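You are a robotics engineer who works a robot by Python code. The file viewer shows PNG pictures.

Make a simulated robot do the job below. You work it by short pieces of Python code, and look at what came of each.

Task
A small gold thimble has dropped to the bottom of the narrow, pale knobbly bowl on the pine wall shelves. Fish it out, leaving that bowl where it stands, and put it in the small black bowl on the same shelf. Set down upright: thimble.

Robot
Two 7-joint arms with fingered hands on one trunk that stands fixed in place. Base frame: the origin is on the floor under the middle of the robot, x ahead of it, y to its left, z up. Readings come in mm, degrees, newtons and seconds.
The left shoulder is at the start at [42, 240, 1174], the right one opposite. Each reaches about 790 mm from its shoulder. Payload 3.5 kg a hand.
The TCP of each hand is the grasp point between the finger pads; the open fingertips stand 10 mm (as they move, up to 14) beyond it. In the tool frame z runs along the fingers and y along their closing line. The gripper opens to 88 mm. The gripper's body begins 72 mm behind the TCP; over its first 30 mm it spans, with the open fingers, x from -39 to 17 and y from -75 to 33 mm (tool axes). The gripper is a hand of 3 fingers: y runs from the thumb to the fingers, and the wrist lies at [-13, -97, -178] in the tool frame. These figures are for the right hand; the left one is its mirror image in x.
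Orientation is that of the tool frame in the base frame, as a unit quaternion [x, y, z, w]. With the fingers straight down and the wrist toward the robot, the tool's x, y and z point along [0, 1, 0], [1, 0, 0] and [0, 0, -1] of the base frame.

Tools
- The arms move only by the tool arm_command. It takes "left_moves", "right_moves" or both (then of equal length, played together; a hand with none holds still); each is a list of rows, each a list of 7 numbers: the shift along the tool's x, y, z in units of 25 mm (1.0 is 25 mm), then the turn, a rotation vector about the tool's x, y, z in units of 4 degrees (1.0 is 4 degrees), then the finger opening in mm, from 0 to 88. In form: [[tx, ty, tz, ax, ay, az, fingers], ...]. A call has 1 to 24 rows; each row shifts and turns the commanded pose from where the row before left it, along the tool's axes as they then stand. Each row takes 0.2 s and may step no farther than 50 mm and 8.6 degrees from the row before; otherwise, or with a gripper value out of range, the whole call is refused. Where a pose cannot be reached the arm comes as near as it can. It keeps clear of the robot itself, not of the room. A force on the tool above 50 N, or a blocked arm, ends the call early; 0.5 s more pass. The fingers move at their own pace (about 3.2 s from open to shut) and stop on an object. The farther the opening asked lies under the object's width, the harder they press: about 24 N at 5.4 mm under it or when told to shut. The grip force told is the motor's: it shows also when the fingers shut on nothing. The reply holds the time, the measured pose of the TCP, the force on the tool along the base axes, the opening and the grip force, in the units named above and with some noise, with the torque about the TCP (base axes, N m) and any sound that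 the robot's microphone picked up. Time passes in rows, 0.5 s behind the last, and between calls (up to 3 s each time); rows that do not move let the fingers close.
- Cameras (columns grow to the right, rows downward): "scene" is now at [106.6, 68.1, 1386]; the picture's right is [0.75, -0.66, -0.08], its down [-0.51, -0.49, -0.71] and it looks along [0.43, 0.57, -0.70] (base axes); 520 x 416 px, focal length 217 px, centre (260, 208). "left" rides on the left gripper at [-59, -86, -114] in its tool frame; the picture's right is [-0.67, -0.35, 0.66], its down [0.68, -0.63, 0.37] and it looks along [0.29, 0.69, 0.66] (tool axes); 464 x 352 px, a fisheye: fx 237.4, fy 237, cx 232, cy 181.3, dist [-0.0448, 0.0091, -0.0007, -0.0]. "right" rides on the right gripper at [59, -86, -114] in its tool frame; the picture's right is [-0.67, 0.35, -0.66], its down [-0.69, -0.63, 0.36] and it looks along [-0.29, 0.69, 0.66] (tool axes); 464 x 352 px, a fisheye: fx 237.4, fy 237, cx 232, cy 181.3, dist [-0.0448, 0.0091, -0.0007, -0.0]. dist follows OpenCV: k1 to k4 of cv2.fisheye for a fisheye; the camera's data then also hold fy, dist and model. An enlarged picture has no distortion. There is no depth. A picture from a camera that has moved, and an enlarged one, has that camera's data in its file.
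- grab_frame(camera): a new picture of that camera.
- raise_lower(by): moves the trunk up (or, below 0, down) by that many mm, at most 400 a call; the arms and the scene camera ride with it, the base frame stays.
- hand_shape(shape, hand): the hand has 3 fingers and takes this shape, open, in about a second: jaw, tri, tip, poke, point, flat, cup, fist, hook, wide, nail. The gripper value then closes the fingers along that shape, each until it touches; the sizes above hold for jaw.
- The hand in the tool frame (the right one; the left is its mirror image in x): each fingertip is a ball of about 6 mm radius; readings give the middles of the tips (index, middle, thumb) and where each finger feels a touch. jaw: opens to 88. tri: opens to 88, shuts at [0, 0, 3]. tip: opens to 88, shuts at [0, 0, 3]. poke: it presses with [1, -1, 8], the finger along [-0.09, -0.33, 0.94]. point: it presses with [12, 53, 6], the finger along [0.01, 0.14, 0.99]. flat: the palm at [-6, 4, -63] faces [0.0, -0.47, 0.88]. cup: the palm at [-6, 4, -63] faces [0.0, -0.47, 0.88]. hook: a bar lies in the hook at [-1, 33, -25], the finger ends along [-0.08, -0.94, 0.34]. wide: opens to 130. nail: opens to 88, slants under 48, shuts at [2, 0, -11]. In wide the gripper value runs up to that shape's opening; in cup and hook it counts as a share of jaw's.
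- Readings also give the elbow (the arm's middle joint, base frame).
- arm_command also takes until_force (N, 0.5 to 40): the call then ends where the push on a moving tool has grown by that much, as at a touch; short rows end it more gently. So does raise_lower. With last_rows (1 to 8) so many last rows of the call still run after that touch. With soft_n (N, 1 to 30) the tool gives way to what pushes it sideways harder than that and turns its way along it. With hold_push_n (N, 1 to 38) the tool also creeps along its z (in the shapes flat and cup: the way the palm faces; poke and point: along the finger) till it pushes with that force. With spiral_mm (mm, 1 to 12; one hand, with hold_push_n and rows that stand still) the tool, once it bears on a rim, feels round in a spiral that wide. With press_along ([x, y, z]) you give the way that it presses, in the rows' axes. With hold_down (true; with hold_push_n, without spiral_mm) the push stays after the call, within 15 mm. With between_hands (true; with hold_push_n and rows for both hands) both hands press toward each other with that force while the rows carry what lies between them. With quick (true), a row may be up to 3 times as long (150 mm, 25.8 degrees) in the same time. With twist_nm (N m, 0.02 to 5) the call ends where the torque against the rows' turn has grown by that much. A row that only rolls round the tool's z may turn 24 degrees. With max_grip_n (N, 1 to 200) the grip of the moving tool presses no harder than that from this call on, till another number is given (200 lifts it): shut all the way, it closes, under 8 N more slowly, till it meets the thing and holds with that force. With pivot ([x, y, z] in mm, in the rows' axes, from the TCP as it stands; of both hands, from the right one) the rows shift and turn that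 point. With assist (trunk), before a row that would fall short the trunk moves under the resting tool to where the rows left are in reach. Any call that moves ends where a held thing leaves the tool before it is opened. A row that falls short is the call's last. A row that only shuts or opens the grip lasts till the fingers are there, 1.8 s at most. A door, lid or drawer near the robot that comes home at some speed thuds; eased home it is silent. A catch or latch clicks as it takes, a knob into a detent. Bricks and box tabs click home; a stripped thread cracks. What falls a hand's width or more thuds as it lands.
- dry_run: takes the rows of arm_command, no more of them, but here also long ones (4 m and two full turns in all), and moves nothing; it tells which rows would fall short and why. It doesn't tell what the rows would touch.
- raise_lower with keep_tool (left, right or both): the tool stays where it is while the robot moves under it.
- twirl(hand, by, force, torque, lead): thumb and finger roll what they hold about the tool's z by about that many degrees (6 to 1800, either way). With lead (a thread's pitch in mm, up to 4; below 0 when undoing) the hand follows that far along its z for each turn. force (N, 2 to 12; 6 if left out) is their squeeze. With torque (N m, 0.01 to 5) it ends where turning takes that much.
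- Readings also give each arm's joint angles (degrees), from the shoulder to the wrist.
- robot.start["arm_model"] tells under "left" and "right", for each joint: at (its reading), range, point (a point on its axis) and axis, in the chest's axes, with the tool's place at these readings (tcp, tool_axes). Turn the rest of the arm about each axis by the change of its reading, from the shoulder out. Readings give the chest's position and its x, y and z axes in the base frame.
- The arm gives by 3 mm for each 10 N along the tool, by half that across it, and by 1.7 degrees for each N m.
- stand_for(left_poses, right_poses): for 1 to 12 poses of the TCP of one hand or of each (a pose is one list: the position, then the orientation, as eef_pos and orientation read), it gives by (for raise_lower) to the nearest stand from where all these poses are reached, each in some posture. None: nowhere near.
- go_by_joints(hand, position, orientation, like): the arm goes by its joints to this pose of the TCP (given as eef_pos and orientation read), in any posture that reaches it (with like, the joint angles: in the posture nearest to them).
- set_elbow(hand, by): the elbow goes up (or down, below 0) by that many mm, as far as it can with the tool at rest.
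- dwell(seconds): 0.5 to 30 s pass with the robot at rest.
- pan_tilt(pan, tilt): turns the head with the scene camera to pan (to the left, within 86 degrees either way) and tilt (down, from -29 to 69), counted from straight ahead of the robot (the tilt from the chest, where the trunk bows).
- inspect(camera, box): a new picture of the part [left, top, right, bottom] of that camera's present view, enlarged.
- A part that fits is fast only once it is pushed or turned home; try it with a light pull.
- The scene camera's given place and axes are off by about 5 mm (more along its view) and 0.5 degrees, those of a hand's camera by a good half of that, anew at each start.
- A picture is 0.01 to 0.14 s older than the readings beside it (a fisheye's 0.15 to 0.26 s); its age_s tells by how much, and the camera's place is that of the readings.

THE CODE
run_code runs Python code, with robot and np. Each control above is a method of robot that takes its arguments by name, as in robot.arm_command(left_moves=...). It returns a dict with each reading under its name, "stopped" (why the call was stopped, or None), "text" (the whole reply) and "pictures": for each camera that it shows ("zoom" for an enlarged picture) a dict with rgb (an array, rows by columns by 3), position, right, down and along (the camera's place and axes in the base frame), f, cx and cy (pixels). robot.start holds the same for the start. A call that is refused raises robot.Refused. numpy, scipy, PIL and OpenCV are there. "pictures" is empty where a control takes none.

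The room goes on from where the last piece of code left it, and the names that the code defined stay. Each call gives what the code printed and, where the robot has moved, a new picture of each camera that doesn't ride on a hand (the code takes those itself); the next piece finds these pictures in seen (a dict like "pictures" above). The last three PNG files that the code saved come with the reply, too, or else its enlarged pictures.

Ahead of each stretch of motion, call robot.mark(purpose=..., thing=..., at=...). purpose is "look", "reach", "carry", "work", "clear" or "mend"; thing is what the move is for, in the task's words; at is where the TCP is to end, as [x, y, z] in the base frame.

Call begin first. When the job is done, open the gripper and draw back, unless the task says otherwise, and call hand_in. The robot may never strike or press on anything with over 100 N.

Request:
begin()

```text
The code runs in /workdir/runs/start0.
time_s: 0.0
left_eef_pos: [383.4, 410.0, 1179.3]
left_orientation: [0.707, 0.707, 0.0, 0.0]
left_contact_force: [0.0, -0.6, -0.6]
left_moment: [0.0, 0.01, 0.0]
left_width: 87.8
left_finger_force: 0.1
left_shape: jaw
left_fingertips: [[-4.6, 49.2, 1.3], [9.0, 49.6, 3.2], [0.0, -50.7, 1.1]]
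left_joint angles: [-2.1, 94.5, 43.5, 117.5, 125.3, -104.9, 63.1]
left_elbow: [63.2, 538.4, 1212.9]
right_eef_pos: [404.4, 8.4, 1173.7]
right_orientation: [0.708, 0.707, -0.001, -0.001]
right_contact_force: [-0.4, -0.7, -0.4]
right_moment: [-0.02, -0.04, 0.02]
right_width: 87.5
right_finger_force: 0.0
right_shape: jaw
right_fingertips: [[4.7, 48.4, 2.2], [-9.3, 50.1, 3.2], [0.0, -50.2, 1.4]]
right_joint angles: [132.6, 46.0, -86.5, 115.0, -118.9, 96.6, -111.3]
right_elbow: [286.3, -287.3, 1399.2]
trunk travel left (down, up): [-253.0, 201.0]
chest position: [4.8, 2.2, 1177.7]
chest axes: [[0.9939, -0.0002, -0.1105], [0.0, 1.0, -0.0015], [0.1105, 0.0015, 0.9939]]
head pan, tilt: [48.8, 40.1]
at 0 s; pictures: scene
```

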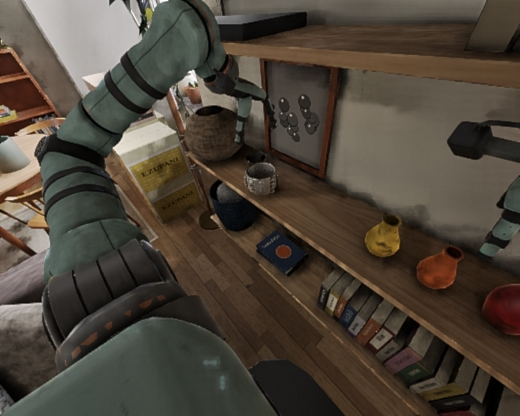

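```python
from PIL import Image
import json
print(robot.start.keys())
print(robot.start['text'])
print(robot.start['arm_model'])
def save(p,name,scale=1):
    im=Image.fromarray(p['rgb'].astype(np.uint8))
    if scale!=1: im=im.resize((int(im.width*scale),int(im.height*scale)),Image.LANCZOS)
    im.save(name)
def meta(p): return {k:v for k,v in p.items() if k!='rgb'}
s0=robot.start['pictures']['scene']; print(meta(s0))
z=robot.inspect(camera='scene',box=[220,135,305,203]); z0=z['pictures']['zoom']; print(meta(z0), z0['rgb'].shape)
save(z0,'z.png')
l=robot.grab_frame(camera='left'); l0=l['pictures']['left']; print(meta(l0)); save(l0,'l.png',2)
r=robot.grab_frame(camera='right'); r0=r['pictures']['right']; print(meta(r0)); save(r0,'r.png',2)
```

```text
dict_keys(['stopped', 'text', 'time_s', 'left_eef_pos', 'left_orientation', 'left_contact_force', 'left_moment', 'left_width', 'left_finger_force', 'left_shape', 'left_fingertips', 'left_joint angles', 'left_elbow', 'right_eef_pos', 'right_orientation', 'right_contact_force', 'right_moment', 'right_width', 'right_finger_force', 'right_shape', 'right_fingertips', 'right_joint angles', 'right_elbow', 'trunk travel left (down, up)', 'chest position', 'chest axes', 'head pan, tilt', 'pictures', 'arm_model'])
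time_s: 0.0
left_eef_pos: [383.4, 410.0, 1179.3]
left_orientation: [0.707, 0.707, 0.0, 0.0]
left_contact_force: [0.0, -0.6, -0.6]
left_moment: [0.0, 0.01, 0.0]
left_width: 87.8
left_finger_force: 0.1
left_shape: jaw
left_fingertips: [[-4.6, 49.2, 1.3], [9.0, 49.6, 3.2], [0.0, -50.7, 1.1]]
left_joint angles: [-2.1, 94.5, 43.5, 117.5, 125.3, -104.9, 63.1]
left_elbow: [63.2, 538.4, 1212.9]
right_eef_pos: [404.4, 8.4, 1173.7]
right_orientation: [0.708, 0.707, -0.001, -0.001]
right_contact_force: [-0.4, -0.7, -0.4]
right_moment: [-0.02, -0.04, 0.02]
right_width: 87.5
right_finger_force: 0.0
right_shape: jaw
right_fingertips: [[4.7, 48.4, 2.2], [-9.3, 50.1, 3.2], [0.0, -50.2, 1.4]]
right_joint angles: [132.6, 46.0, -86.5, 115.0, -118.9, 96.6, -111.3]
right_elbow: [286.3, -287.3, 1399.2]
trunk travel left (down, up): [-253.0, 201.0]
chest position: [4.8, 2.2, 1177.7]
chest axes: [[0.9939, -0.0002, -0.1105], [0.0, 1.0, -0.0015], [0.1105, 0.0015, 0.9939]]
head pan, tilt: [48.8, 40.1]
{'left': {'at': [-2.06, 94.47, 43.48, 117.49, 125.26, -104.85, 63.15], 'range': [[-66.0, 170.0], [-23.0, 147.0], [-147.0, 147.0], [2.0, 144.0], [-164.0, 164.0], [-164.0, 164.0], [-172.0, 172.0]], 'point': [[37.4, 171.2, 1.3], [36.7, 238.6, 1.4], [35.9, 328.6, 8.6], [55.8, 537.4, 44.5], [126.6, 516.4, 105.7], [256.3, 418.9, 212.8], [294.1, 419.0, 172.8]], 'axis': [[0.0008, -0.9549, -0.297], [0.9994, 0.0108, -0.0323], [0.0082, -0.9968, -0.0796], [0.6638, 0.065, -0.7451], [-0.6672, 0.5016, -0.5506], [-0.9045, -0.3916, -0.1691], [-0.6877, -0.0023, 0.726]], 'slides': [False, False, False, False, False, False, False], 'tcp': [372.6, 406.7, 46.9], 'tool_axes': [[-0.0009, 1.0, 0.0023], [0.9937, 0.0006, 0.1123], [0.1123, 0.0024, -0.9937]]}, 'right': {'at': [132.56, 46.01, -86.55, 114.96, -118.95, 96.57, -111.31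], 'range': [[-66.0, 170.0], [-23.0, 147.0], [-147.0, 147.0], [2.0, 144.0], [-164.0, 164.0], [-164.0, 164.0], [-172.0, 172.0]], 'point': [[37.5, -174.8, 0.7], [52.1, -232.4, 32.6], [110.3, -258.3, 96.7], [255.0, -291.4, 249.0], [276.8, -197.9, 249.4], [279.2, -8.0, 208.3], [317.0, -7.8, 168.3]], 'axis': [[-0.0004, -0.9558, 0.2941], [0.6779, -0.2165, -0.7026], [0.6439, -0.2864, 0.7095], [-0.698, 0.1598, 0.698], [0.0123, 0.9773, -0.2115], [-0.2438, 0.3165, -0.9167], [0.6862, 0.0021, -0.7274]], 'slides': [False, False, False, False, False, False, False], 'tcp': [395.1, 5.2, 42.3], 'tool_axes': [[-0.0007, 1.0, 0.0022], [0.9939, 0.0005, 0.1103], [0.1103, 0.0023, -0.9939]]}}
{'position': array([ 106.6,   68.1, 1386. ]), 'right': array([ 0.7479, -0.6587, -0.0821]), 'down': array([-0.5063, -0.486 , -0.7124]), 'along': array([ 0.4293,  0.5744, -0.697 ]), 'f': 216.7, 'cx': 260.0, 'cy': 208.0, 'age_s': 0.127}
{'position': array([ 106.6,   68.1, 1386. ]), 'right': array([ 0.7479, -0.6587, -0.0821]), 'down': array([-0.5063, -0.486 , -0.7124]), 'along': array([ 0.4293,  0.5744, -0.697 ]), 'f': 1325.9, 'cx': 244.7, 'cy': 446.6, 'age_s': 0.127} (416, 520, 3)
{'position': array([ 297.3,  349. , 1292.2]), 'right': array([-0.3475, -0.6717, -0.6542]), 'down': array([-0.6297,  0.6842, -0.368 ]), 'along': array([ 0.6948,  0.2841, -0.6607]), 'f': 237.4, 'cx': 232.0, 'cy': 181.3, 'fy': 237.0, 'dist': array([-0.0448,  0.0091, -0.0007, -0.    ]), 'model': 'fisheye', 'age_s': 0.229}
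{'position': array([ 319.8,   66.8, 1288.2]), 'right': array([ 0.3506, -0.6686,  0.6558]), 'down': array([-0.63  , -0.6865, -0.3631]), 'along': array([ 0.693 , -0.2857, -0.6619]), 'f': 237.4, 'cx': 232.0, 'cy': 181.3, 'fy': 237.0, 'dist': array([-0.0448,  0.0091, -0.0007, -0.    ]), 'model': 'fisheye', 'age_s': 0.207}
at 0 s; pictures: z.png, l.png, r.png
```

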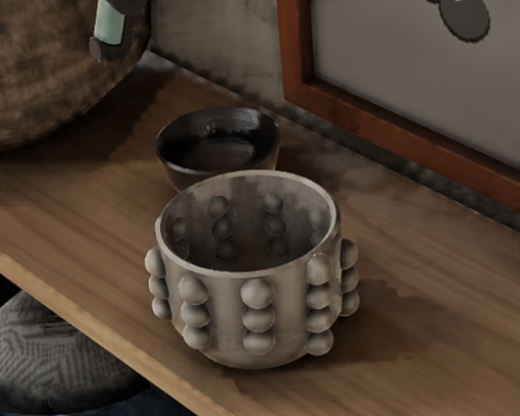

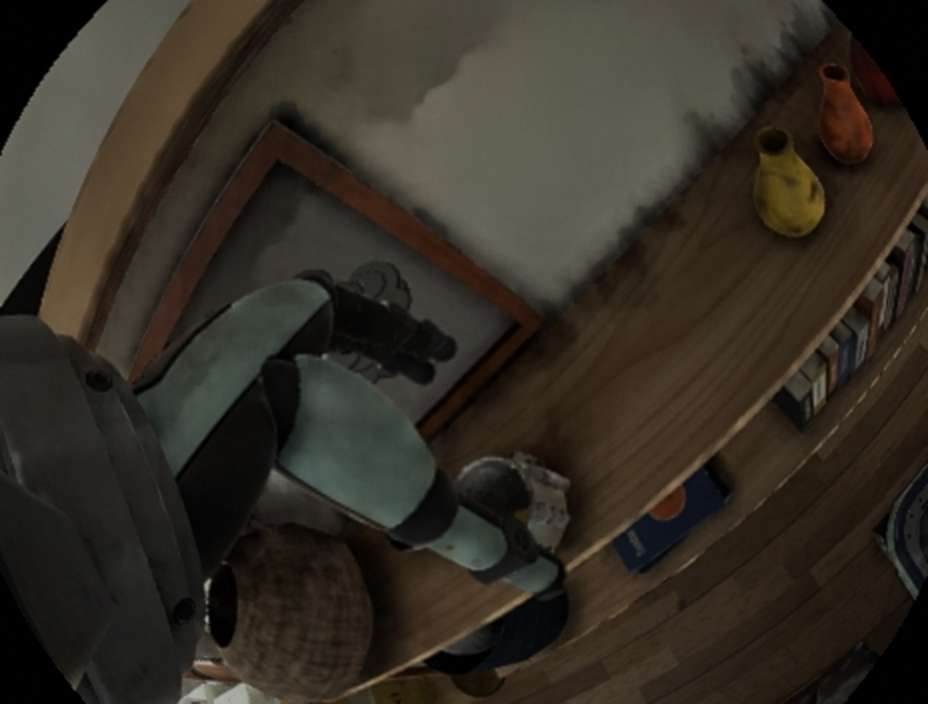

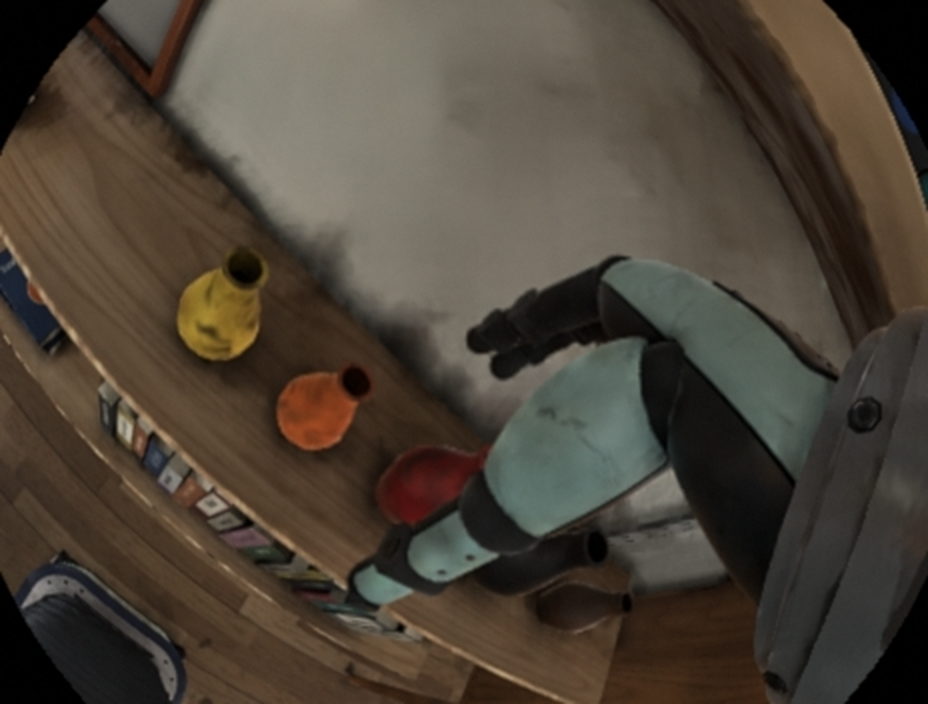

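```python
z=robot.inspect(camera='left',box=[220,218,300,279]); zl0=z['pictures']['zoom']; print(meta(zl0), zl0['rgb'].shape)
def bright(p,g=0.6):
    return {'rgb':(255*(p['rgb']/255.)**g)}
save(bright(zl0),'a.png',2)
z=robot.inspect(camera='scene',box=[160,40,360,200]); z1=z['pictures']['zoom']; save(z1,'b.png',2)
save(s0,'c.png',2)
```

```text
{'position': array([ 297.3,  349. , 1292.2]), 'right': array([-0.3475, -0.6717, -0.6542]), 'down': array([-0.6297,  0.6842, -0.368 ]), 'along': array([ 0.6948,  0.2841, -0.6607]), 'f': 1249.7, 'cx': 67.5, 'cy': -151.3, 'age_s': 0.229} (464, 464, 3)
at 0 s; pictures: a.png, b.png, c.png
```

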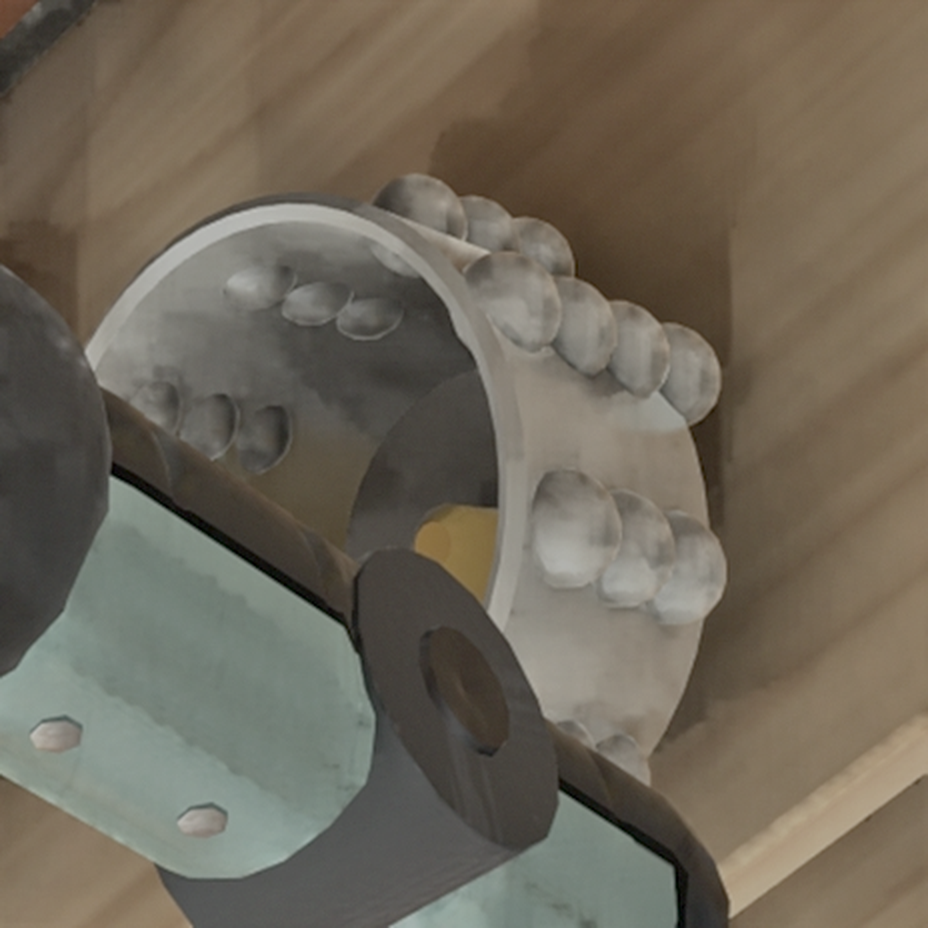

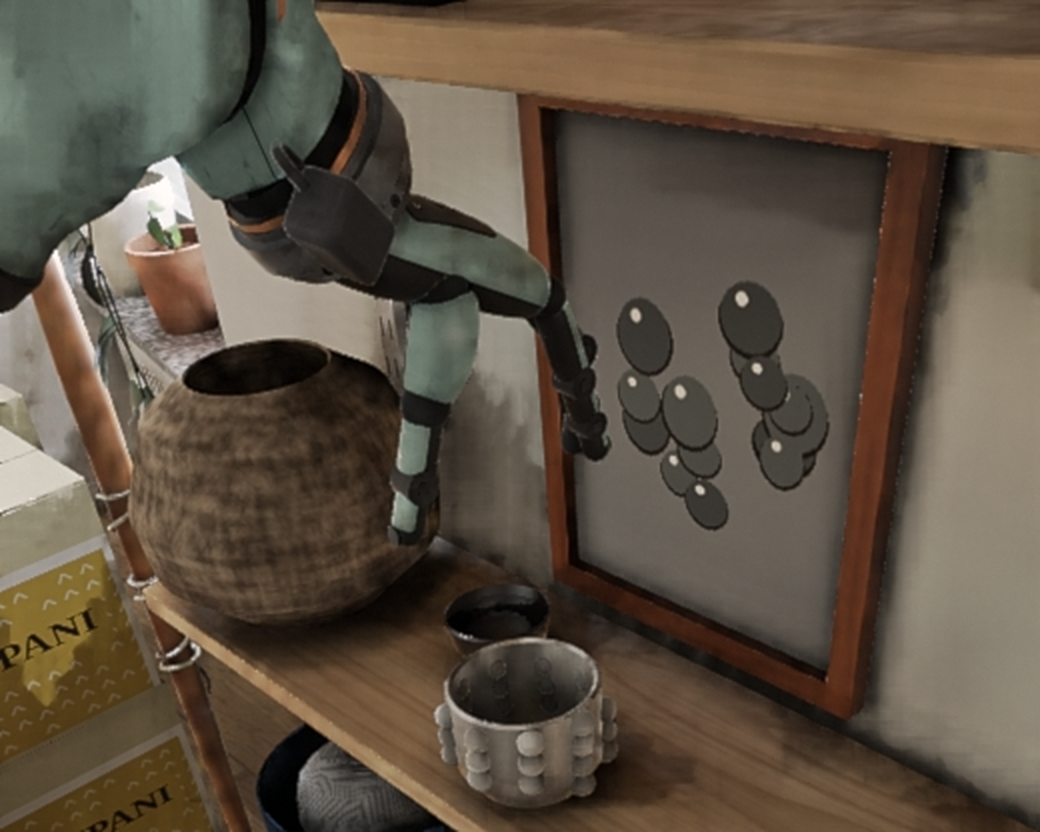

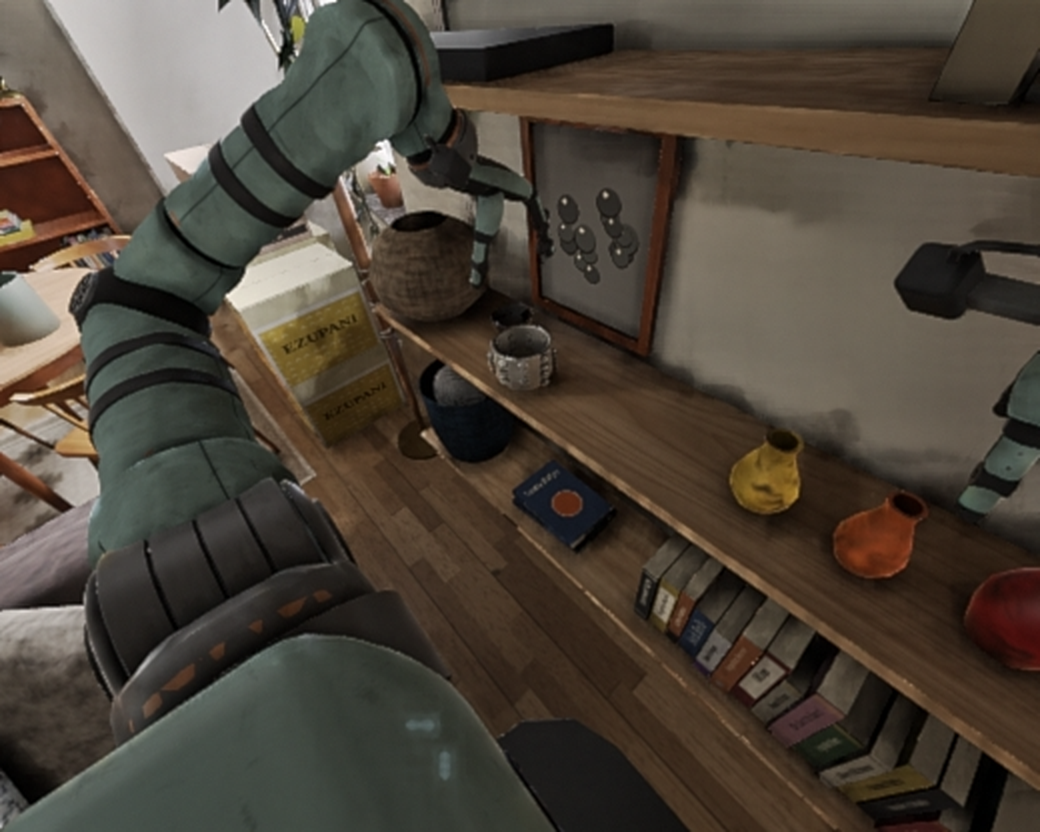

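```python
import cv2
from scipy.spatial.transform import Rotation as Rot
from scipy.optimize import least_squares
np.set_printoptions(precision=2,suppress=True,linewidth=150)
def ray(p,u,v):
    if p.get('model')=='fisheye':
        K=np.array([[p['f'],0,p['cx']],[0,p['fy'],p['cy']],[0,0,1.]])
        xy=cv2.fisheye.undistortPoints(np.array([[[u,v]]],float),K,np.array(p['dist'],float))[0,0]
    else: xy=np.array([(u-p['cx'])/p['f'],(v-p['cy'])/p['f']])
    d=xy[0]*p['right']+xy[1]*p['down']+p['along']
    return np.array(p['position'],float),d/np.linalg.norm(d)
def proj(p,X):
    X=np.atleast_2d(X)-p['position']
    c=np.stack([X@p['right'],X@p['down'],X@p['along']],1)
    if p.get('model')=='fisheye':
        r=np.hypot(c[:,0],c[:,1]); th=np.arctan2(r,c[:,2]); k=p['dist']
        td=th*(1+k[0]*th**2+k[1]*th**4+k[2]*th**6+k[3]*th**8)
        return np.stack([p['cx']+p['f']*td*c[:,0]/r,p['cy']+p['fy']*td*c[:,1]/r],1)
    return np.stack([p['cx']+p['f']*c[:,0]/c[:,2],p['cy']+p['f']*c[:,1]/c[:,2]],1)
def tri(*obs):
    A=np.zeros((3,3));b=np.zeros(3);rs=[]
    for p,u,v in obs:
        o,d=ray(p,u,v);M=np.eye(3)-np.outer(d,d);A+=M;b+=M@o;rs.append((o,M))
    X=np.linalg.solve(A,b)
    return X,[round(float(np.linalg.norm(M@(X-o))),1) for o,M in rs]
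def onz(p,u,v,z):
    o,d=ray(p,u,v);return o+d*(z-o[2])/d[2]
def onx(p,u,v,x):
    o,d=ray(p,u,v);return o+d*(x-o[0])/d[0]
print('yellow top',tri((s0,784/2,440/2),(l0,773/2,141/2),(r0,244/2,267/2)))
print('orange top',tri((s0,907/2,505/2),(l0,834/2,73/2),(r0,355/2,382/2)))
print('frame corner low',tri((z1,850/2,718/2),(l0,541/2,321/2),(r0,157/2,97/2)))
print('knob',tri((z0,257,294),(zl0,575/2,528/2)))
print('knob2',tri((z0,320,268),(zl0,513/2,300/2)))
print('knob2 low',tri((z0,319,341),(zl0,680/2,374/2)))
save(bright(z0),'a.png',2)
```

```text
yellow top (array([ 524.98,  136.25, 1001.44]), [3.3, 0.5, 3.3])
orange top (array([ 523.32,   16.58, 1000.77]), [3.8, 0.9, 4.5])
frame corner low (array([658.72, 409.1 , 908.45]), [3.3, 1.3, 2.1])
knob (array([448.39, 493.75, 965.03]), [3.7, 3.7])
knob2 (array([481.16, 482.16, 969.29]), [2.8, 2.8])
knob2 low (array([478.75, 482.91, 920.92]), [3.1, 3.1])
at 0 s; pictures: a.png
```

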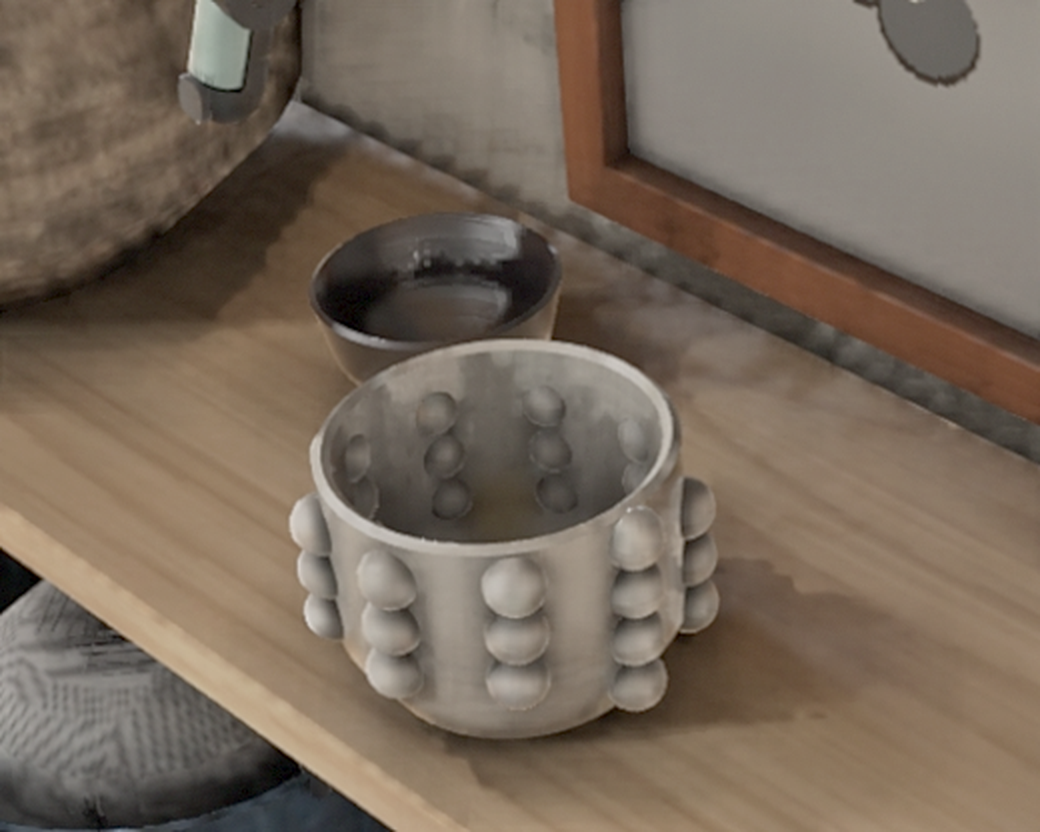

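```python
so=np.array([(311,462),(380,372),(450,345),(520,337),(600,350),(660,390),(675,430),(660,480),(610,525),(540,549),(470,556),(400,547),(340,519)])/2
si=np.array([(322,460),(340,412),(400,370),(450,355),(520,349),(600,364),(650,400),(663,435),(640,485),(580,523),(520,539),(470,543),(400,533),(345,502)])/2
li=np.array([(100,362),(150,293),(220,240),(300,222),(370,238),(430,285),(475,360),(497,450),(498,530),(487,605)])/2
lo=np.array([(87,350),(140,283),(220,220),(300,204),(380,222),(450,275),(500,350),(522,450),(521,540),(505,630)])/2
def circ(p,pts,z):
    P=np.array([onz(p,u,v,z)[:2] for u,v in pts])
    r=least_squares(lambda q:np.hypot(*(P-q[:2]).T)-q[2],[*P.mean(0),40])
    return r.x,np.std(r.fun)
for z in (970,975,980,985,990,995):
    print(z,circ(z0,si,z),circ(zl0,li,z),circ(z0,so,z)[0][2],circ(zl0,lo,z)[0][2])
bo=np.array([(310,298),(325,260),(380,226),(460,211),(520,222),(555,248),(562,272),(545,305),(500,331),(400,349),(350,340),(320,320)])/2
for z in (930,940,950,960): print('black',z,circ(z0,bo,z))
# shelf edge
for z in (895,900,905,910):
    print(z,[onz(s0,u/2,v/2,z) for u,v in [(378,306),(640,497),(900,688)]],[onz(l0,u/2,v/2,z) for u,v in [(570,563),(710,450),(900,215)]],[onz(r0,u/2,v/2,z) for u,v in [(60,318),(200,470),(330,580)]])
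print(onz(z0,0,505/2,900),onz(z0,430/2,820/2,900),onz(zl0,720/2,868/2,900),onz(zl0,927/2,715/2,900))
```

```text
970 (array([479.65, 542.59,  45.95]), np.float64(0.44170655958496163)) (array([485.05, 535.66,  44.9 ]), np.float64(0.22943835957237976)) 50.6169575005751 49.026034687010295
975 (array([475.17, 536.88,  45.4 ]), np.float64(0.4363975865130096)) (array([482.13, 532.77,  44.2 ]), np.float64(0.22587786361378306)) 50.0085806075275 48.2652334040757
980 (array([470.68, 531.18,  44.85]), np.float64(0.43108861344108557)) (array([479.22, 529.87,  43.5 ]), np.float64(0.22231736765516674)) 49.40020371447982 47.50443212081899
985 (array([466.2 , 525.48,  44.3 ]), np.float64(0.42577964036914945)) (array([476.3 , 526.97,  42.81]), np.float64(0.21875687169657979)) 48.79182682144186 46.74363083783881
990 (array([461.71, 519.78,  43.74]), np.float64(0.42047066729721383)) (array([473.39, 524.08,  42.11]), np.float64(0.2151963757379731)) 48.18344992837984 45.98282955452621
995 (array([457.23, 514.07,  43.19]), np.float64(0.4151616942252673)) (array([470.48, 521.18,  41.41]), np.float64(0.21163587977937534)) 47.57507303537587 45.222028271609304
black 930 (array([563.68, 670.64,  41.2 ]), np.float64(0.7531832840541601))
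black 940 (array([553.66, 657.43,  40.29]), np.float64(0.7366661067722431))
black 950 (array([543.64, 644.22,  39.39]), np.float64(0.7201489294903729))
black 960 (array([533.61, 631.  ,  38.49]), np.float64(0.7036317522084873))
895 [array([420.45, 984.86, 895.  ]), array([418.49, 241.49, 895.  ]), array([416.4 , -56.32, 895.  ])] [array([424.6 , 524.02, 895.  ]), array([424.53, 360.59, 895.  ]), array([432.41,  56.91, 895.  ])] [array([418.74, 238.45, 895.  ]), array([419.62,  55.45, 895.  ]), array([414.92, -92.2 , 895.  ])]
900 [array([417.26, 975.53, 900.  ]), array([415.31, 239.73, 900.  ]), array([413.25, -55.05, 900.  ])] [array([422.99, 521.81, 900.  ]), array([422.93, 360.45, 900.  ]), array([430.71,  60.59, 900.  ])] [array([417.48, 236.27, 900.  ]), array([418.35,  55.6 , 900.  ]), array([413.71, -90.18, 900.  ])]
905 [array([414.06, 966.19, 905.  ]), array([412.14, 237.96, 905.  ]), array([410.09, -53.78, 905.  ])] [array([421.39, 519.61, 905.  ]), array([421.32, 360.3 , 905.  ]), array([429.01,  64.27, 905.  ])] [array([416.22, 234.09, 905.  ]), array([417.08,  55.74, 905.  ]), array([412.5 , -88.16, 905.  ])]
910 [array([410.87, 956.86, 910.  ]), array([408.96, 236.2 , 910.  ]), array([406.94, -52.52, 910.  ])] [array([419.79, 517.41, 910.  ]), array([419.72, 360.16, 910.  ]), array([427.31,  67.94, 910.  ])] [array([414.96, 231.91, 910.  ]), array([415.81,  55.89, 910.  ]), array([411.29, -86.13, 910.  ])]
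[414.07 713.6  900.  ] [413.47 501.63 900.  ] [423.98 526.9  900.  ] [423.81 483.8  900.  ]
at 0 s; pictures: none, as the robot has not moved
```

```python
for x in (420,440,460,480):
    print(x,'scene top',[onx(s0,u/2,v/2,x) for u,v in [(447,84),(700,99),(1040,120)]])
    print(x,'scene bot',[onx(s0,u/2,v/2,x) for u,v in [(455,108),(700,138),(1040,172)]])
    print(x,'left top',[onx(l0,u/2,v/2,x) for u,v in [(190,0),(70,215),(40,315)]])
    print(x,'left bot',[onx(l0,u/2,v/2,x) for u,v in [(268,0),(140,200),(80,335)]])
    print(x,'right bot',[onx(r0,u/2,v/2,x) for u,v in [(745,0),(850,160),(895,305)]])
    print(x,'right top',[onx(r0,u/2,v/2,x) for u,v in [(850,0),(900,110),(927,210)]])
save(bright(l0),'a.png',2)
z=robot.inspect(camera='scene',box=[170,0,300,150]); z2=z['pictures']['zoom']; save(bright(z2,0.7),'b.png',2)
z=robot.inspect(camera='scene',box=[400,100,520,270]); z3=z['pictures']['zoom']; save(bright(z3,0.7),'c.png',2)
```

```text
420 scene top [array([ 420.  ,  547.67, 1323.68]), array([ 420.  ,  253.36, 1326.71]), array([ 420.  ,   89.84, 1328.1 ])]
420 scene bot [array([ 420.  ,  539.66, 1303.4 ]), array([ 420.  ,  248.42, 1305.31]), array([ 420.  ,   79.32, 1309.3 ])]
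420 left top [array([ 420.  ,  353.54, 1319.4 ]), array([ 420.  ,  417.9 , 1318.72]), array([ 420.  ,  454.41, 1318.06])]
420 left bot [array([ 420.  ,  343.6 , 1302.46]), array([ 420.  ,  403.94, 1300.32]), array([ 420.  ,  454.42, 1301.64])]
420 right bot [array([ 420.  ,   62.63, 1311.4 ]), array([ 420.  ,   23.35, 1313.42]), array([ 420.  ,  -16.98, 1312.17])]
420 right top [array([ 420.  ,   52.75, 1333.79]), array([ 420.  ,   27.74, 1331.84]), array([ 420.  ,    3.35, 1329.45])]
440 scene top [array([ 440.  ,  578.27, 1319.7 ]), array([ 440.  ,  265.18, 1322.93]), array([ 440.  ,   91.23, 1324.41])]
440 scene bot [array([ 440.  ,  569.76, 1298.13]), array([ 440.  ,  259.92, 1300.16]), array([ 440.  ,   80.04, 1304.41])]
440 left top [array([ 440.  ,  354.29, 1323.83]), array([ 440.  ,  429.13, 1323.05]), array([ 440.  ,  471.59, 1322.27])]
440 left bot [array([ 440.  ,  342.72, 1304.13]), array([ 440.  ,  412.9 , 1301.65]), array([ 440.  ,  471.6 , 1303.18])]
440 right bot [array([ 440.  ,   61.8 , 1316.03]), array([ 440.  ,   14.67, 1318.45]), array([ 440.  ,  -33.7 , 1316.96])]
440 right top [array([ 440.  ,   49.95, 1342.89]), array([ 440.  ,   19.95, 1340.55]), array([ 440.  ,   -9.32, 1337.68])]
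460 scene top [array([ 460.  ,  608.88, 1315.72]), array([ 460.  ,  277.01, 1319.15]), array([ 460.  ,   92.61, 1320.71])]
460 scene bot [array([ 460.  ,  599.85, 1292.86]), array([ 460.  ,  271.43, 1295.01]), array([ 460.  ,   80.75, 1299.51])]
460 left top [array([ 460.  ,  355.03, 1328.26]), array([ 460.  ,  440.36, 1327.37]), array([ 460.  ,  488.77, 1326.48])]
460 left bot [array([ 460.  ,  341.84, 1305.8 ]), array([ 460.  ,  421.85, 1302.97]), array([ 460.  ,  488.78, 1304.72])]
460 right bot [array([ 460.  ,   60.97, 1320.66]), array([ 460.  ,    6.  , 1323.48]), array([ 460.  ,  -50.42, 1321.74])]
460 right top [array([ 460.  ,   47.14, 1351.99]), array([ 460.  ,   12.15, 1349.27]), array([ 460.  ,  -21.98, 1345.92])]
480 scene top [array([ 480.  ,  639.48, 1311.75]), array([ 480.  ,  288.83, 1315.36]), array([ 480.  ,   94.  , 1317.02])]
480 scene bot [array([ 480.  ,  629.94, 1287.59]), array([ 480.  ,  282.94, 1289.86]), array([ 480.  ,   81.47, 1294.62])]
480 left top [array([ 480.  ,  355.77, 1332.7 ]), array([ 480.  ,  451.59, 1331.69]), array([ 480.  ,  505.95, 1330.7 ])]
480 left bot [array([ 480.  ,  340.96, 1307.48]), array([ 480.  ,  430.81, 1304.29]), array([ 480.  ,  505.97, 1306.26])]
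480 right bot [array([ 480.  ,   60.14, 1325.29]), array([ 480.  ,   -2.67, 1328.51]), array([ 480.  ,  -67.14, 1326.53])]
480 right top [array([ 480.  ,   44.34, 1361.09]), array([ 480.  ,    4.36, 1357.98]), array([ 480.  ,  -34.65, 1354.15])]
at 0 s; pictures: a.png, b.png, c.png
```

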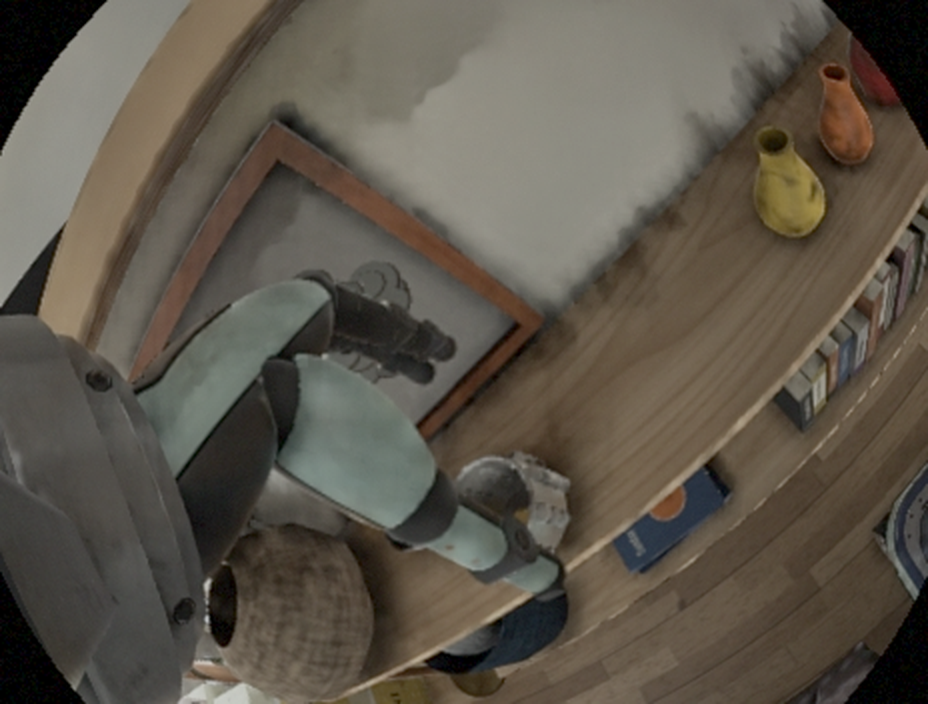

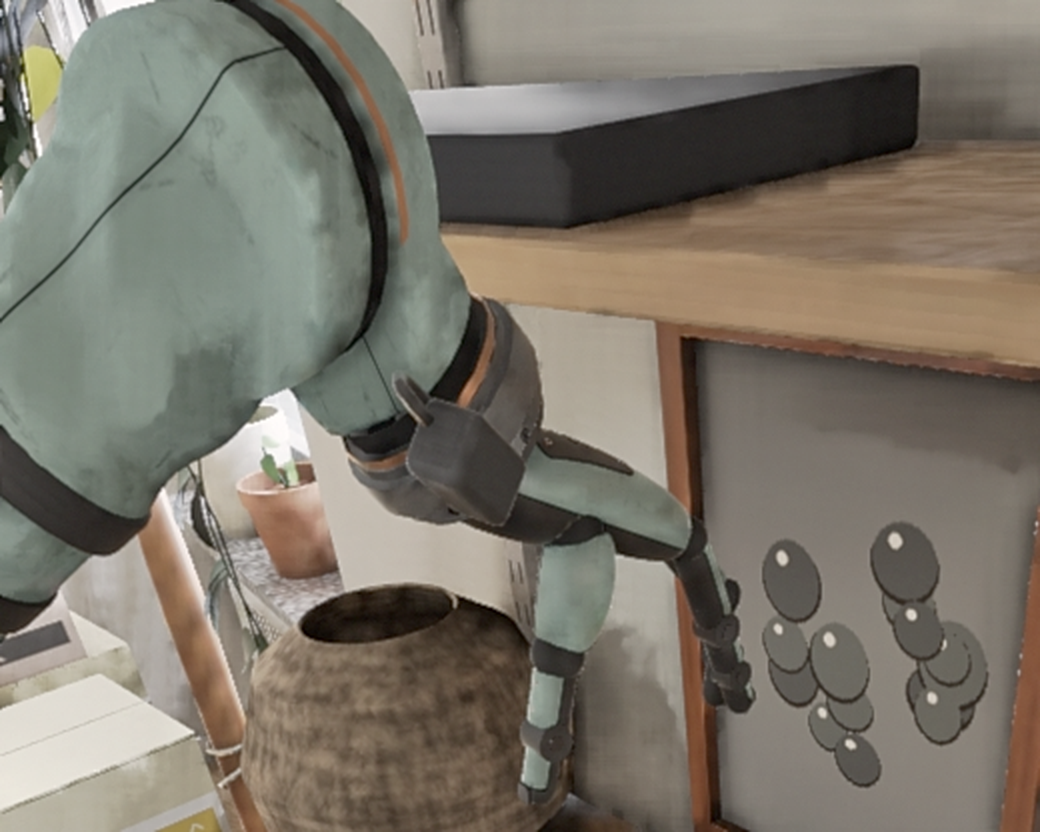

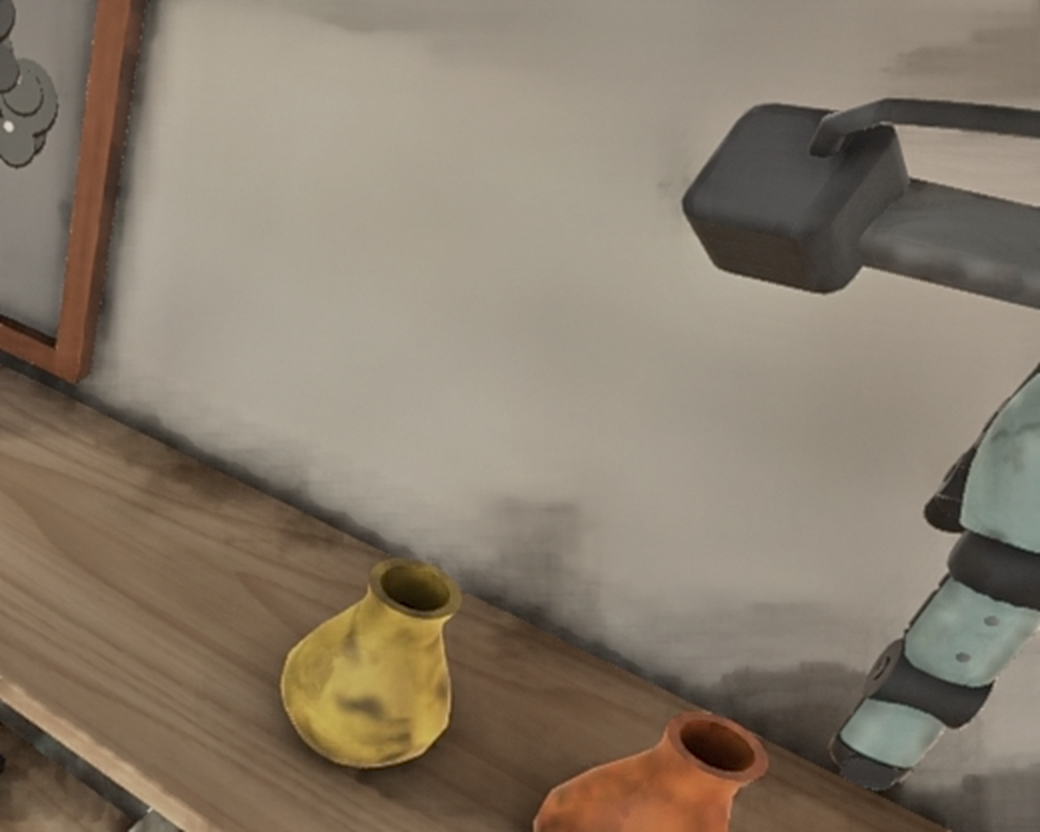

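```python
def ony(p,u,v,y):
    o,d=ray(p,u,v);return o+d*(y-o[1])/d[1]
tcp=np.array(robot.start['left_eef_pos'])
for n,(u,v) in dict(fore1=(330,10),fore2=(410,90),fore3=(440,230),cuff1=(480,295),cuff2=(542,400),knuck=(630,460),pip=(700,515),dip=(740,620),tip=(735,695),thumbbase=(540,550),thumbbase2=(612,550),thumbmid=(533,655),thumbtip=(535,790),pip_in=(675,560)).items():
    print(n,ony(z2,u/2,v/2,412)-tcp)
for z in (915,920,925): print(onz(zl0,432/2,545/2,z))
fl=np.array([(478,371),(420,400),(375,455),(352,520),(349,550)])/2
for z in (890,895,900,905): print(z,circ(zl0,fl,z))
R0=Rot.from_quat([0.70710678,0.70710678,0,0])
def Rof(yaw,pitch=0,roll=0):
    return Rot.from_euler('z',yaw,degrees=True)*R0*Rot.from_euler('x',pitch,degrees=True)*Rot.from_euler('y',roll,degrees=True)
for yaw in (0,20,35,45):
    q=list(Rof(yaw).as_quat())
    for P in ([482,533,912],[562,668,912],[562,668,1000]):
        try:
            r=robot.stand_for(left_poses=[P+q]); print(yaw,P,r['text'])
        except Exception as e: print(yaw,P,e)
```

```text
fore1 [-77.11   2.   207.61]
fore2 [-58.92   2.   191.74]
fore3 [-57.     2.   163.33]
cuff1 [-47.45   2.   147.36]
cuff2 [-30.92   2.   118.32]
knuck [ 1.19  2.   94.54]
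pip [30.64  2.   70.28]
dip [48.26  2.   28.55]
tip [44.13  2.    0.58]
thumbbase [-39.43   2.    77.82]
thumbbase2 [-10.08   2.    69.79]
thumbmid [-48.35   2.    46.79]
thumbtip [-56.47   2.     0.59]
pip_in [17.62  2.   58.87]
[489.55 539.65 915.  ]
[487.   537.12 920.  ]
[484.45 534.6  925.  ]
890 (array([493.85, 541.62,  32.79]), np.float64(0.04634850946609853))
895 (array([491.41, 539.23,  32.38]), np.float64(0.04577232212812085))
900 (array([488.96, 536.83,  31.97]), np.float64(0.04519613479015689))
905 (array([486.52, 534.44,  31.57]), np.float64(0.04461994745219012))
0 [482, 533, 912] by: 0.0
0 [562, 668, 912] by: None
0 [562, 668, 1000] by: None
20 [482, 533, 912] by: 0.0
20 [562, 668, 912] by: -200.0
20 [562, 668, 1000] by: None
35 [482, 533, 912] by: 0.0
35 [562, 668, 912] by: -200.0
35 [562, 668, 1000] by: None
45 [482, 533, 912] by: 0.0
45 [562, 668, 912] by: -200.0
45 [562, 668, 1000] by: -100.0
at 0 s; pictures: scene
```

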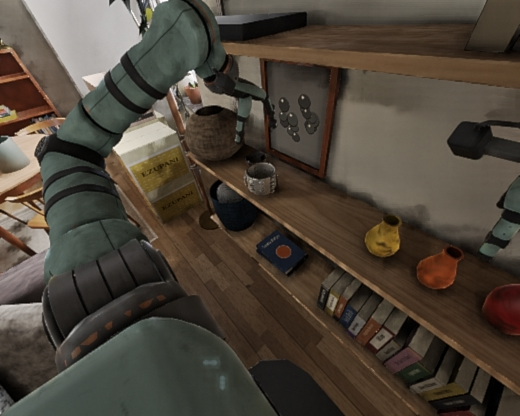

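```python
for P in ([562,668,915],[555,657,915],[550,648,915]):
  for yaw in (35,47):
    out=[]
    for pitch in (0,-4,-8,-12,-16):
        R=Rof(yaw,pitch); q=list(R.as_quat())
        r=robot.stand_for(left_poses=[P+q,[P[0],P[1],985]+q]); out.append(r['text'])
    print(P,yaw,out)
print(Rof(0,-10).apply([0,0,1]))
def rows_between(p0,Ra,p1,Rb,n,w):
    rows=[];p=np.array(p0,float);R=Ra
    rv=(Ra.inv()*Rb).as_rotvec()
    for i in range(1,n+1):
        pn=np.array(p0)+(np.array(p1)-p0)*i/n; Rn=Ra*Rot.from_rotvec(rv*i/n)
        rows.append([*(R.inv().apply(pn-p)/25),*(np.degrees((R.inv()*Rn).as_rotvec())/4),w]); p,R=pn,Rn
    return [[float(x) for x in r] for r in rows]
rows=rows_between(tcp,R0,[482,533,1040],Rof(40),8,36)+rows_between([482,533,1040],Rof(40),[482,533,920],Rof(40),3,36)+rows_between([482,533,920],Rof(40),[482,533,1010],Rof(40),2,36)+rows_between([482,533,1010],Rof(40),[558,660,1000],Rof(47),5,36)+rows_between([558,660,1000],Rof(47),[558,660,915],Rof(47),3,36)
print(robot.dry_run(left_moves=rows)['text'])
```

```text
[562, 668, 915] 35 ['by: -100.0', 'by: -200.0', 'by: -200.0', 'by: -200.0', 'by: -200.0']
[562, 668, 915] 47 ['by: -200.0', 'by: -200.0', 'by: -200.0', 'by: -200.0', 'by: -200.0']
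[555, 657, 915] 35 ['by: -200.0', 'by: -200.0', 'by: -200.0', 'by: -200.0', 'by: -200.0']
[555, 657, 915] 47 ['by: -200.0', 'by: -200.0', 'by: -200.0', 'by: -200.0', 'by: -200.0']
[550, 648, 915] 35 ['by: -100.0', 'by: -200.0', 'by: -200.0', 'by: -200.0', 'by: -200.0']
[550, 648, 915] 47 ['by: -200.0', 'by: -200.0', 'by: -200.0', 'by: -200.0', 'by: -200.0']
[ 0.17  0.   -0.98]
every row is in reach
left fingertips at the last pose, as now bent (base frame): [[593.0, 692.0, 915.0], [584.0, 702.0, 914.0], [522.0, 623.0, 916.0]]
at 0 s; pictures: scene
```

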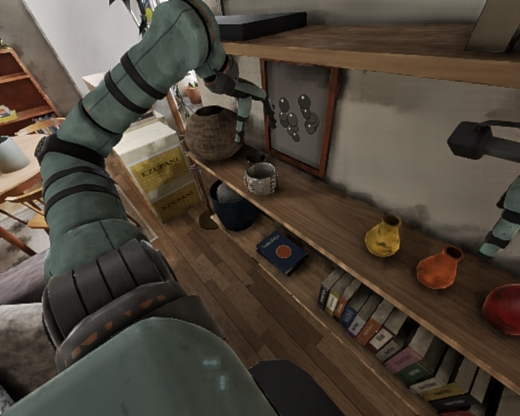

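```python
for B in ([562,668],[568,675],[575,683],[585,690]):
  for yaw,pitch in ((40,0),(47,0),(47,-6)):
    rows=rows_between(tcp,R0,[482,533,1040],Rof(40,pitch),8,36)+rows_between([482,533,1040],Rof(40,pitch),[482,533,920],Rof(40,pitch),3,36)+rows_between([482,533,920],Rof(40,pitch),[482,533,1010],Rof(40,pitch),2,36)+rows_between([482,533,1010],Rof(40,pitch),B+[1000],Rof(yaw,pitch),5,36)+rows_between(B+[1000],Rof(yaw,pitch),B+[915],Rof(yaw,pitch),3,36)
    print(B,yaw,pitch,robot.dry_run(left_moves=rows)['text'].split('left fingertips')[0])
AM=robot.start['arm_model']['left']
def fk(q,st):
    T=np.eye(4);pts=[]
    for i in range(7):
        a=np.array(AM['axis'][i]);p=np.array(AM['point'][i])
        pts.append((T@np.r_[p,1])[:3])
        Rm=Rot.from_rotvec(a*np.radians(q[i]-AM['at'][i])).as_matrix()
        M=np.eye(4);M[:3,:3]=Rm;M[:3,3]=p-Rm@p;T=T@M
    C=np.array(st['chest axes']).T;c=np.array(st['chest position'])
    return C@(T@np.r_[AM['tcp'],1])[:3]+c, C@T[:3,:3]@np.array(AM['tool_axes']).T, np.array(pts)@C.T+c
def ik(P,R,q0,st):
    def f(q):
        p,Rm,_=fk(q,st)
        return np.r_[p-P,300*(Rot.from_matrix(Rm)*R.inv()).as_rotvec(),0.02*(q-q0)]
    rg=np.array(AM['range'])
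    r=least_squares(f,q0,bounds=(rg[:,0],rg[:,1]));return r.x,np.linalg.norm(r.fun[:6])
q=np.array(AM['at'])
for P,y in [([383,410,1179],0),([400,440,1130],10),([430,480,1085],22),([460,512,1055],33),([482,533,1040],40),([482,533,980],40),([482,533,920],40),([482,533,1010],40),([520,600,1005],44),([558,660,1000],47),([558,660,915],47)]:
    q,e=ik(np.array(P),Rof(y),q,robot.start);pts=fk(q,robot.start)[2];print(P,q,round(e,1),'elbow',pts[3],'wrist',pts[5])
```

```text
[562, 668] 40 0 every row is in reach

[562, 668] 47 0 every row is in reach

[562, 668] 47 -6 every row is in reach

[568, 675] 40 0 every row is in reach

[568, 675] 47 0 every row is in reach

[568, 675] 47 -6 every row is in reach

[575, 683] 40 0 every row is in reach

[575, 683] 47 0 every row is in reach

[575, 683] 47 -6 every row is in reach

[585, 690] 40 0 left hand would fall short: row 18, 20, 21 (row 18: the arm is stretched; short by 5.0 mm and 0.0 degrees; the last pose is in reach with the trunk moved by -50.0 mm; with assist the robot looks for a place from which the rows are in reach)

[585, 690] 47 0 left hand would fall short: row 18, 21 (row 18: the arm is stretched; short by 4.0 mm and 0.0 degrees; the last pose is in reach with the trunk moved by -50.0 mm; with assist the robot looks for a place from which the rows are in reach)

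[585, 690] 47 -6 every row is in reach

[383, 410, 1179] [  -1.92   94.45   42.49  117.25  124.52 -103.93   62.46] 0.0 elbow [  65.62  539.69 1214.46] wrist [ 286.07  422.69 1356.89]
[400, 440, 1130] [ -4.09  90.94  36.15 117.93 111.63 -99.6   67.39] 0.0 elbow [  61.26  542.02 1193.27] wrist [ 302.34  435.66 1307.89]
[430, 480, 1085] [ -0.42  91.96  22.05 112.55  99.04 -92.14  73.16] 0.0 elbow [  70.36  541.42 1192.59] wrist [ 335.38  455.45 1262.89]
[460, 512, 1055] [ 14.78  88.23   4.24 105.45  90.93 -94.94  81.27] 0.0 elbow [  99.54  538.53 1171.89] wrist [ 371.81  469.84 1232.89]
[482, 533, 1040] [ 24.08  83.61  -4.03  98.81  86.21 -98.78  85.36] 0.0 elbow [ 124.6   532.68 1153.03] wrist [ 399.61  480.4  1217.89]
[482, 533, 980] [ 19.27  78.62  -5.65  98.96  77.08 -92.23  84.46] 0.0 elbow [ 118.88  529.87 1121.7 ] wrist [ 399.62  480.4  1157.89]
[482, 533, 920] [ 16.56  73.09  -8.68  96.9   67.8  -85.59  82.99] 0.0 elbow [ 115.54  522.86 1089.78] wrist [ 399.61  480.4  1097.89]
[482, 533, 1010] [ 21.46  81.87  -5.31  99.16  81.86 -94.73  85.09] 0.0 elbow [ 120.96  532.3  1140.7 ] wrist [ 399.61  480.4  1187.89]
[520, 600, 1005] [ 33.26  75.58  -9.86  78.27  76.42 -91.21  71.95] 0.0 elbow [ 161.03  517.77 1125.03] wrist [ 441.47  541.79 1182.89]
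[558, 660, 1000] [ 50.08  68.36 -15.36  50.22  68.49 -82.78  54.76] 0.0 elbow [ 220.93  488.83 1130.68] wrist [ 482.6   597.76 1177.88]
[558, 660, 915] [ 45.17  63.35 -17.69  45.71  63.02 -70.09  52.11] 0.0 elbow [ 220.65  479.75 1096.68] wrist [ 482.6   597.77 1092.88]
at 0 s; pictures: scene
```

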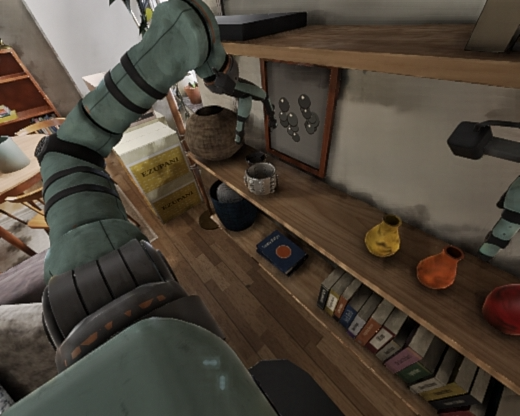

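```python
from math import comb
def pose(st): return np.array(st['left_eef_pos'],float),Rot.from_quat(st['left_orientation'])
def rows_from(p,R,wps):
    rows=[]
    for pn,Rn,w in wps:
        pn=np.array(pn,float)
        rows.append([float(x) for x in [*(R.inv().apply(pn-p)/25),*(np.degrees((R.inv()*Rn).as_rotvec())/4),w]]);p,R=pn,Rn
    return rows
def bez(C,Ra,Rb,n,w):
    C=np.array(C,float);k=len(C)-1;rv=(Ra.inv()*Rb).as_rotvec();out=[]
    for i in range(1,n+1):
        t=i/n;s=t*t*(3-2*t)
        out.append((sum(comb(k,j)*s**j*(1-s)**(k-j)*C[j] for j in range(k+1)),Ra*Rot.from_rotvec(rv*s),w))
    return out
p,R=pose(robot.start)
H=[481,532,1020]
wps=bez([p,[405,455,1085],[475,525,1060],H],R,Rof(15),13,36)
for a,b,_ in wps:
    wr=a+b.apply([13,-97,-178]);print(a,'wrist-edge',round(np.hypot(wr[0]-420,wr[2]-1302)))
rows=rows_from(p,R,wps)
d=robot.dry_run(left_moves=rows)['text'];print(d)
assert 'every row' in d
robot.mark(purpose='reach',thing='thimble',at=H)
st=robot.arm_command(left_moves=rows);print(st['text'])
l1=robot.grab_frame(camera='left')['pictures']['left'];save(bright(l1),'a.png',2)
c=proj(l1,[482,533,950])[0];print(c)
zl1=robot.inspect(camera='left',box=[int(c[0]-75),int(c[1]-75),int(c[0]+75),int(c[1]+75)])['pictures']['zoom'];save(bright(zl1),'b.png',2)
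zs1=robot.inspect(camera='scene',box=[200,100,325,200])['pictures']['zoom'];save(bright(zs1,.7),'c.png',2)
```

```text
[ 384.53  412.29 1174.59] wrist-edge 142
[ 388.09  418.88 1162.1 ] wrist-edge 135
[ 394.54  429.4  1144.65] wrist-edge 125
[ 404.14  443.29 1125.06] wrist-edge 113
[ 416.56  459.55 1105.55] wrist-edge 103
[ 430.76  476.79 1087.53] wrist-edge 94
[ 445.19  493.34 1071.58] wrist-edge 90
[ 458.19  507.65 1057.73] wrist-edge 89
[ 468.44  518.64 1045.77] wrist-edge 92
[ 475.34  525.92 1035.61] wrist-edge 98
[ 479.1   529.92 1027.49] wrist-edge 104
[ 480.64  531.59 1022.01] wrist-edge 108
[ 481.  532. 1020.] wrist-edge 110
every row is in reach
left fingertips at the last pose, as now bent (base frame): [[528.0, 539.0, 1020.0], [525.0, 553.0, 1019.0], [431.0, 518.0, 1021.0]]
time_s: 3.7
left_eef_pos: [480.1, 531.1, 1023.0]
left_orientation: [0.609, 0.793, -0.002, -0.001]
left_contact_force: [-0.2, 0.3, 0.0]
left_moment: [-0.01, 0.0, -0.02]
left_width: 35.2
left_finger_force: 0.1
left_shape: jaw
left_fingertips: [[-4.9, 24.3, 3.0], [9.0, 24.2, 4.1], [-0.3, -25.5, 3.1]]
left_joint angles: [13.5, 81.7, 6.8, 96.8, 91.6, -83.6, 49.7]
left_elbow: [97.6, 537.6, 1134.8]
right_eef_pos: [404.2, 8.1, 1173.3]
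right_orientation: [0.708, 0.707, -0.002, -0.001]
right_contact_force: [0.4, 0.6, 0.1]
right_moment: [-0.01, 0.01, -0.02]
right_width: 87.6
right_finger_force: 0.1
right_shape: jaw
right_fingertips: [[4.7, 48.4, 2.2], [-9.3, 50.1, 3.2], [0.0, -50.2, 1.4]]
right_joint angles: [132.7, 46.1, -86.5, 115.0, -118.8, 96.7, -111.4]
right_elbow: [285.6, -289.8, 1397.8]
left joints allow a turn about the tool's z of: [100.0, -80.0]
trunk travel left (down, up): [-253.0, 201.0]
chest position: [5.8, 2.1, 1176.0]
chest axes: [[0.9937, -0.0002, -0.1116], [0.0, 1.0, -0.0017], [0.1116, 0.0017, 0.9937]]
head pan, tilt: [48.8, 40.1]
[286.37 242.55]
at 4 s; pictures: scene, a.png, b.png, c.png
```

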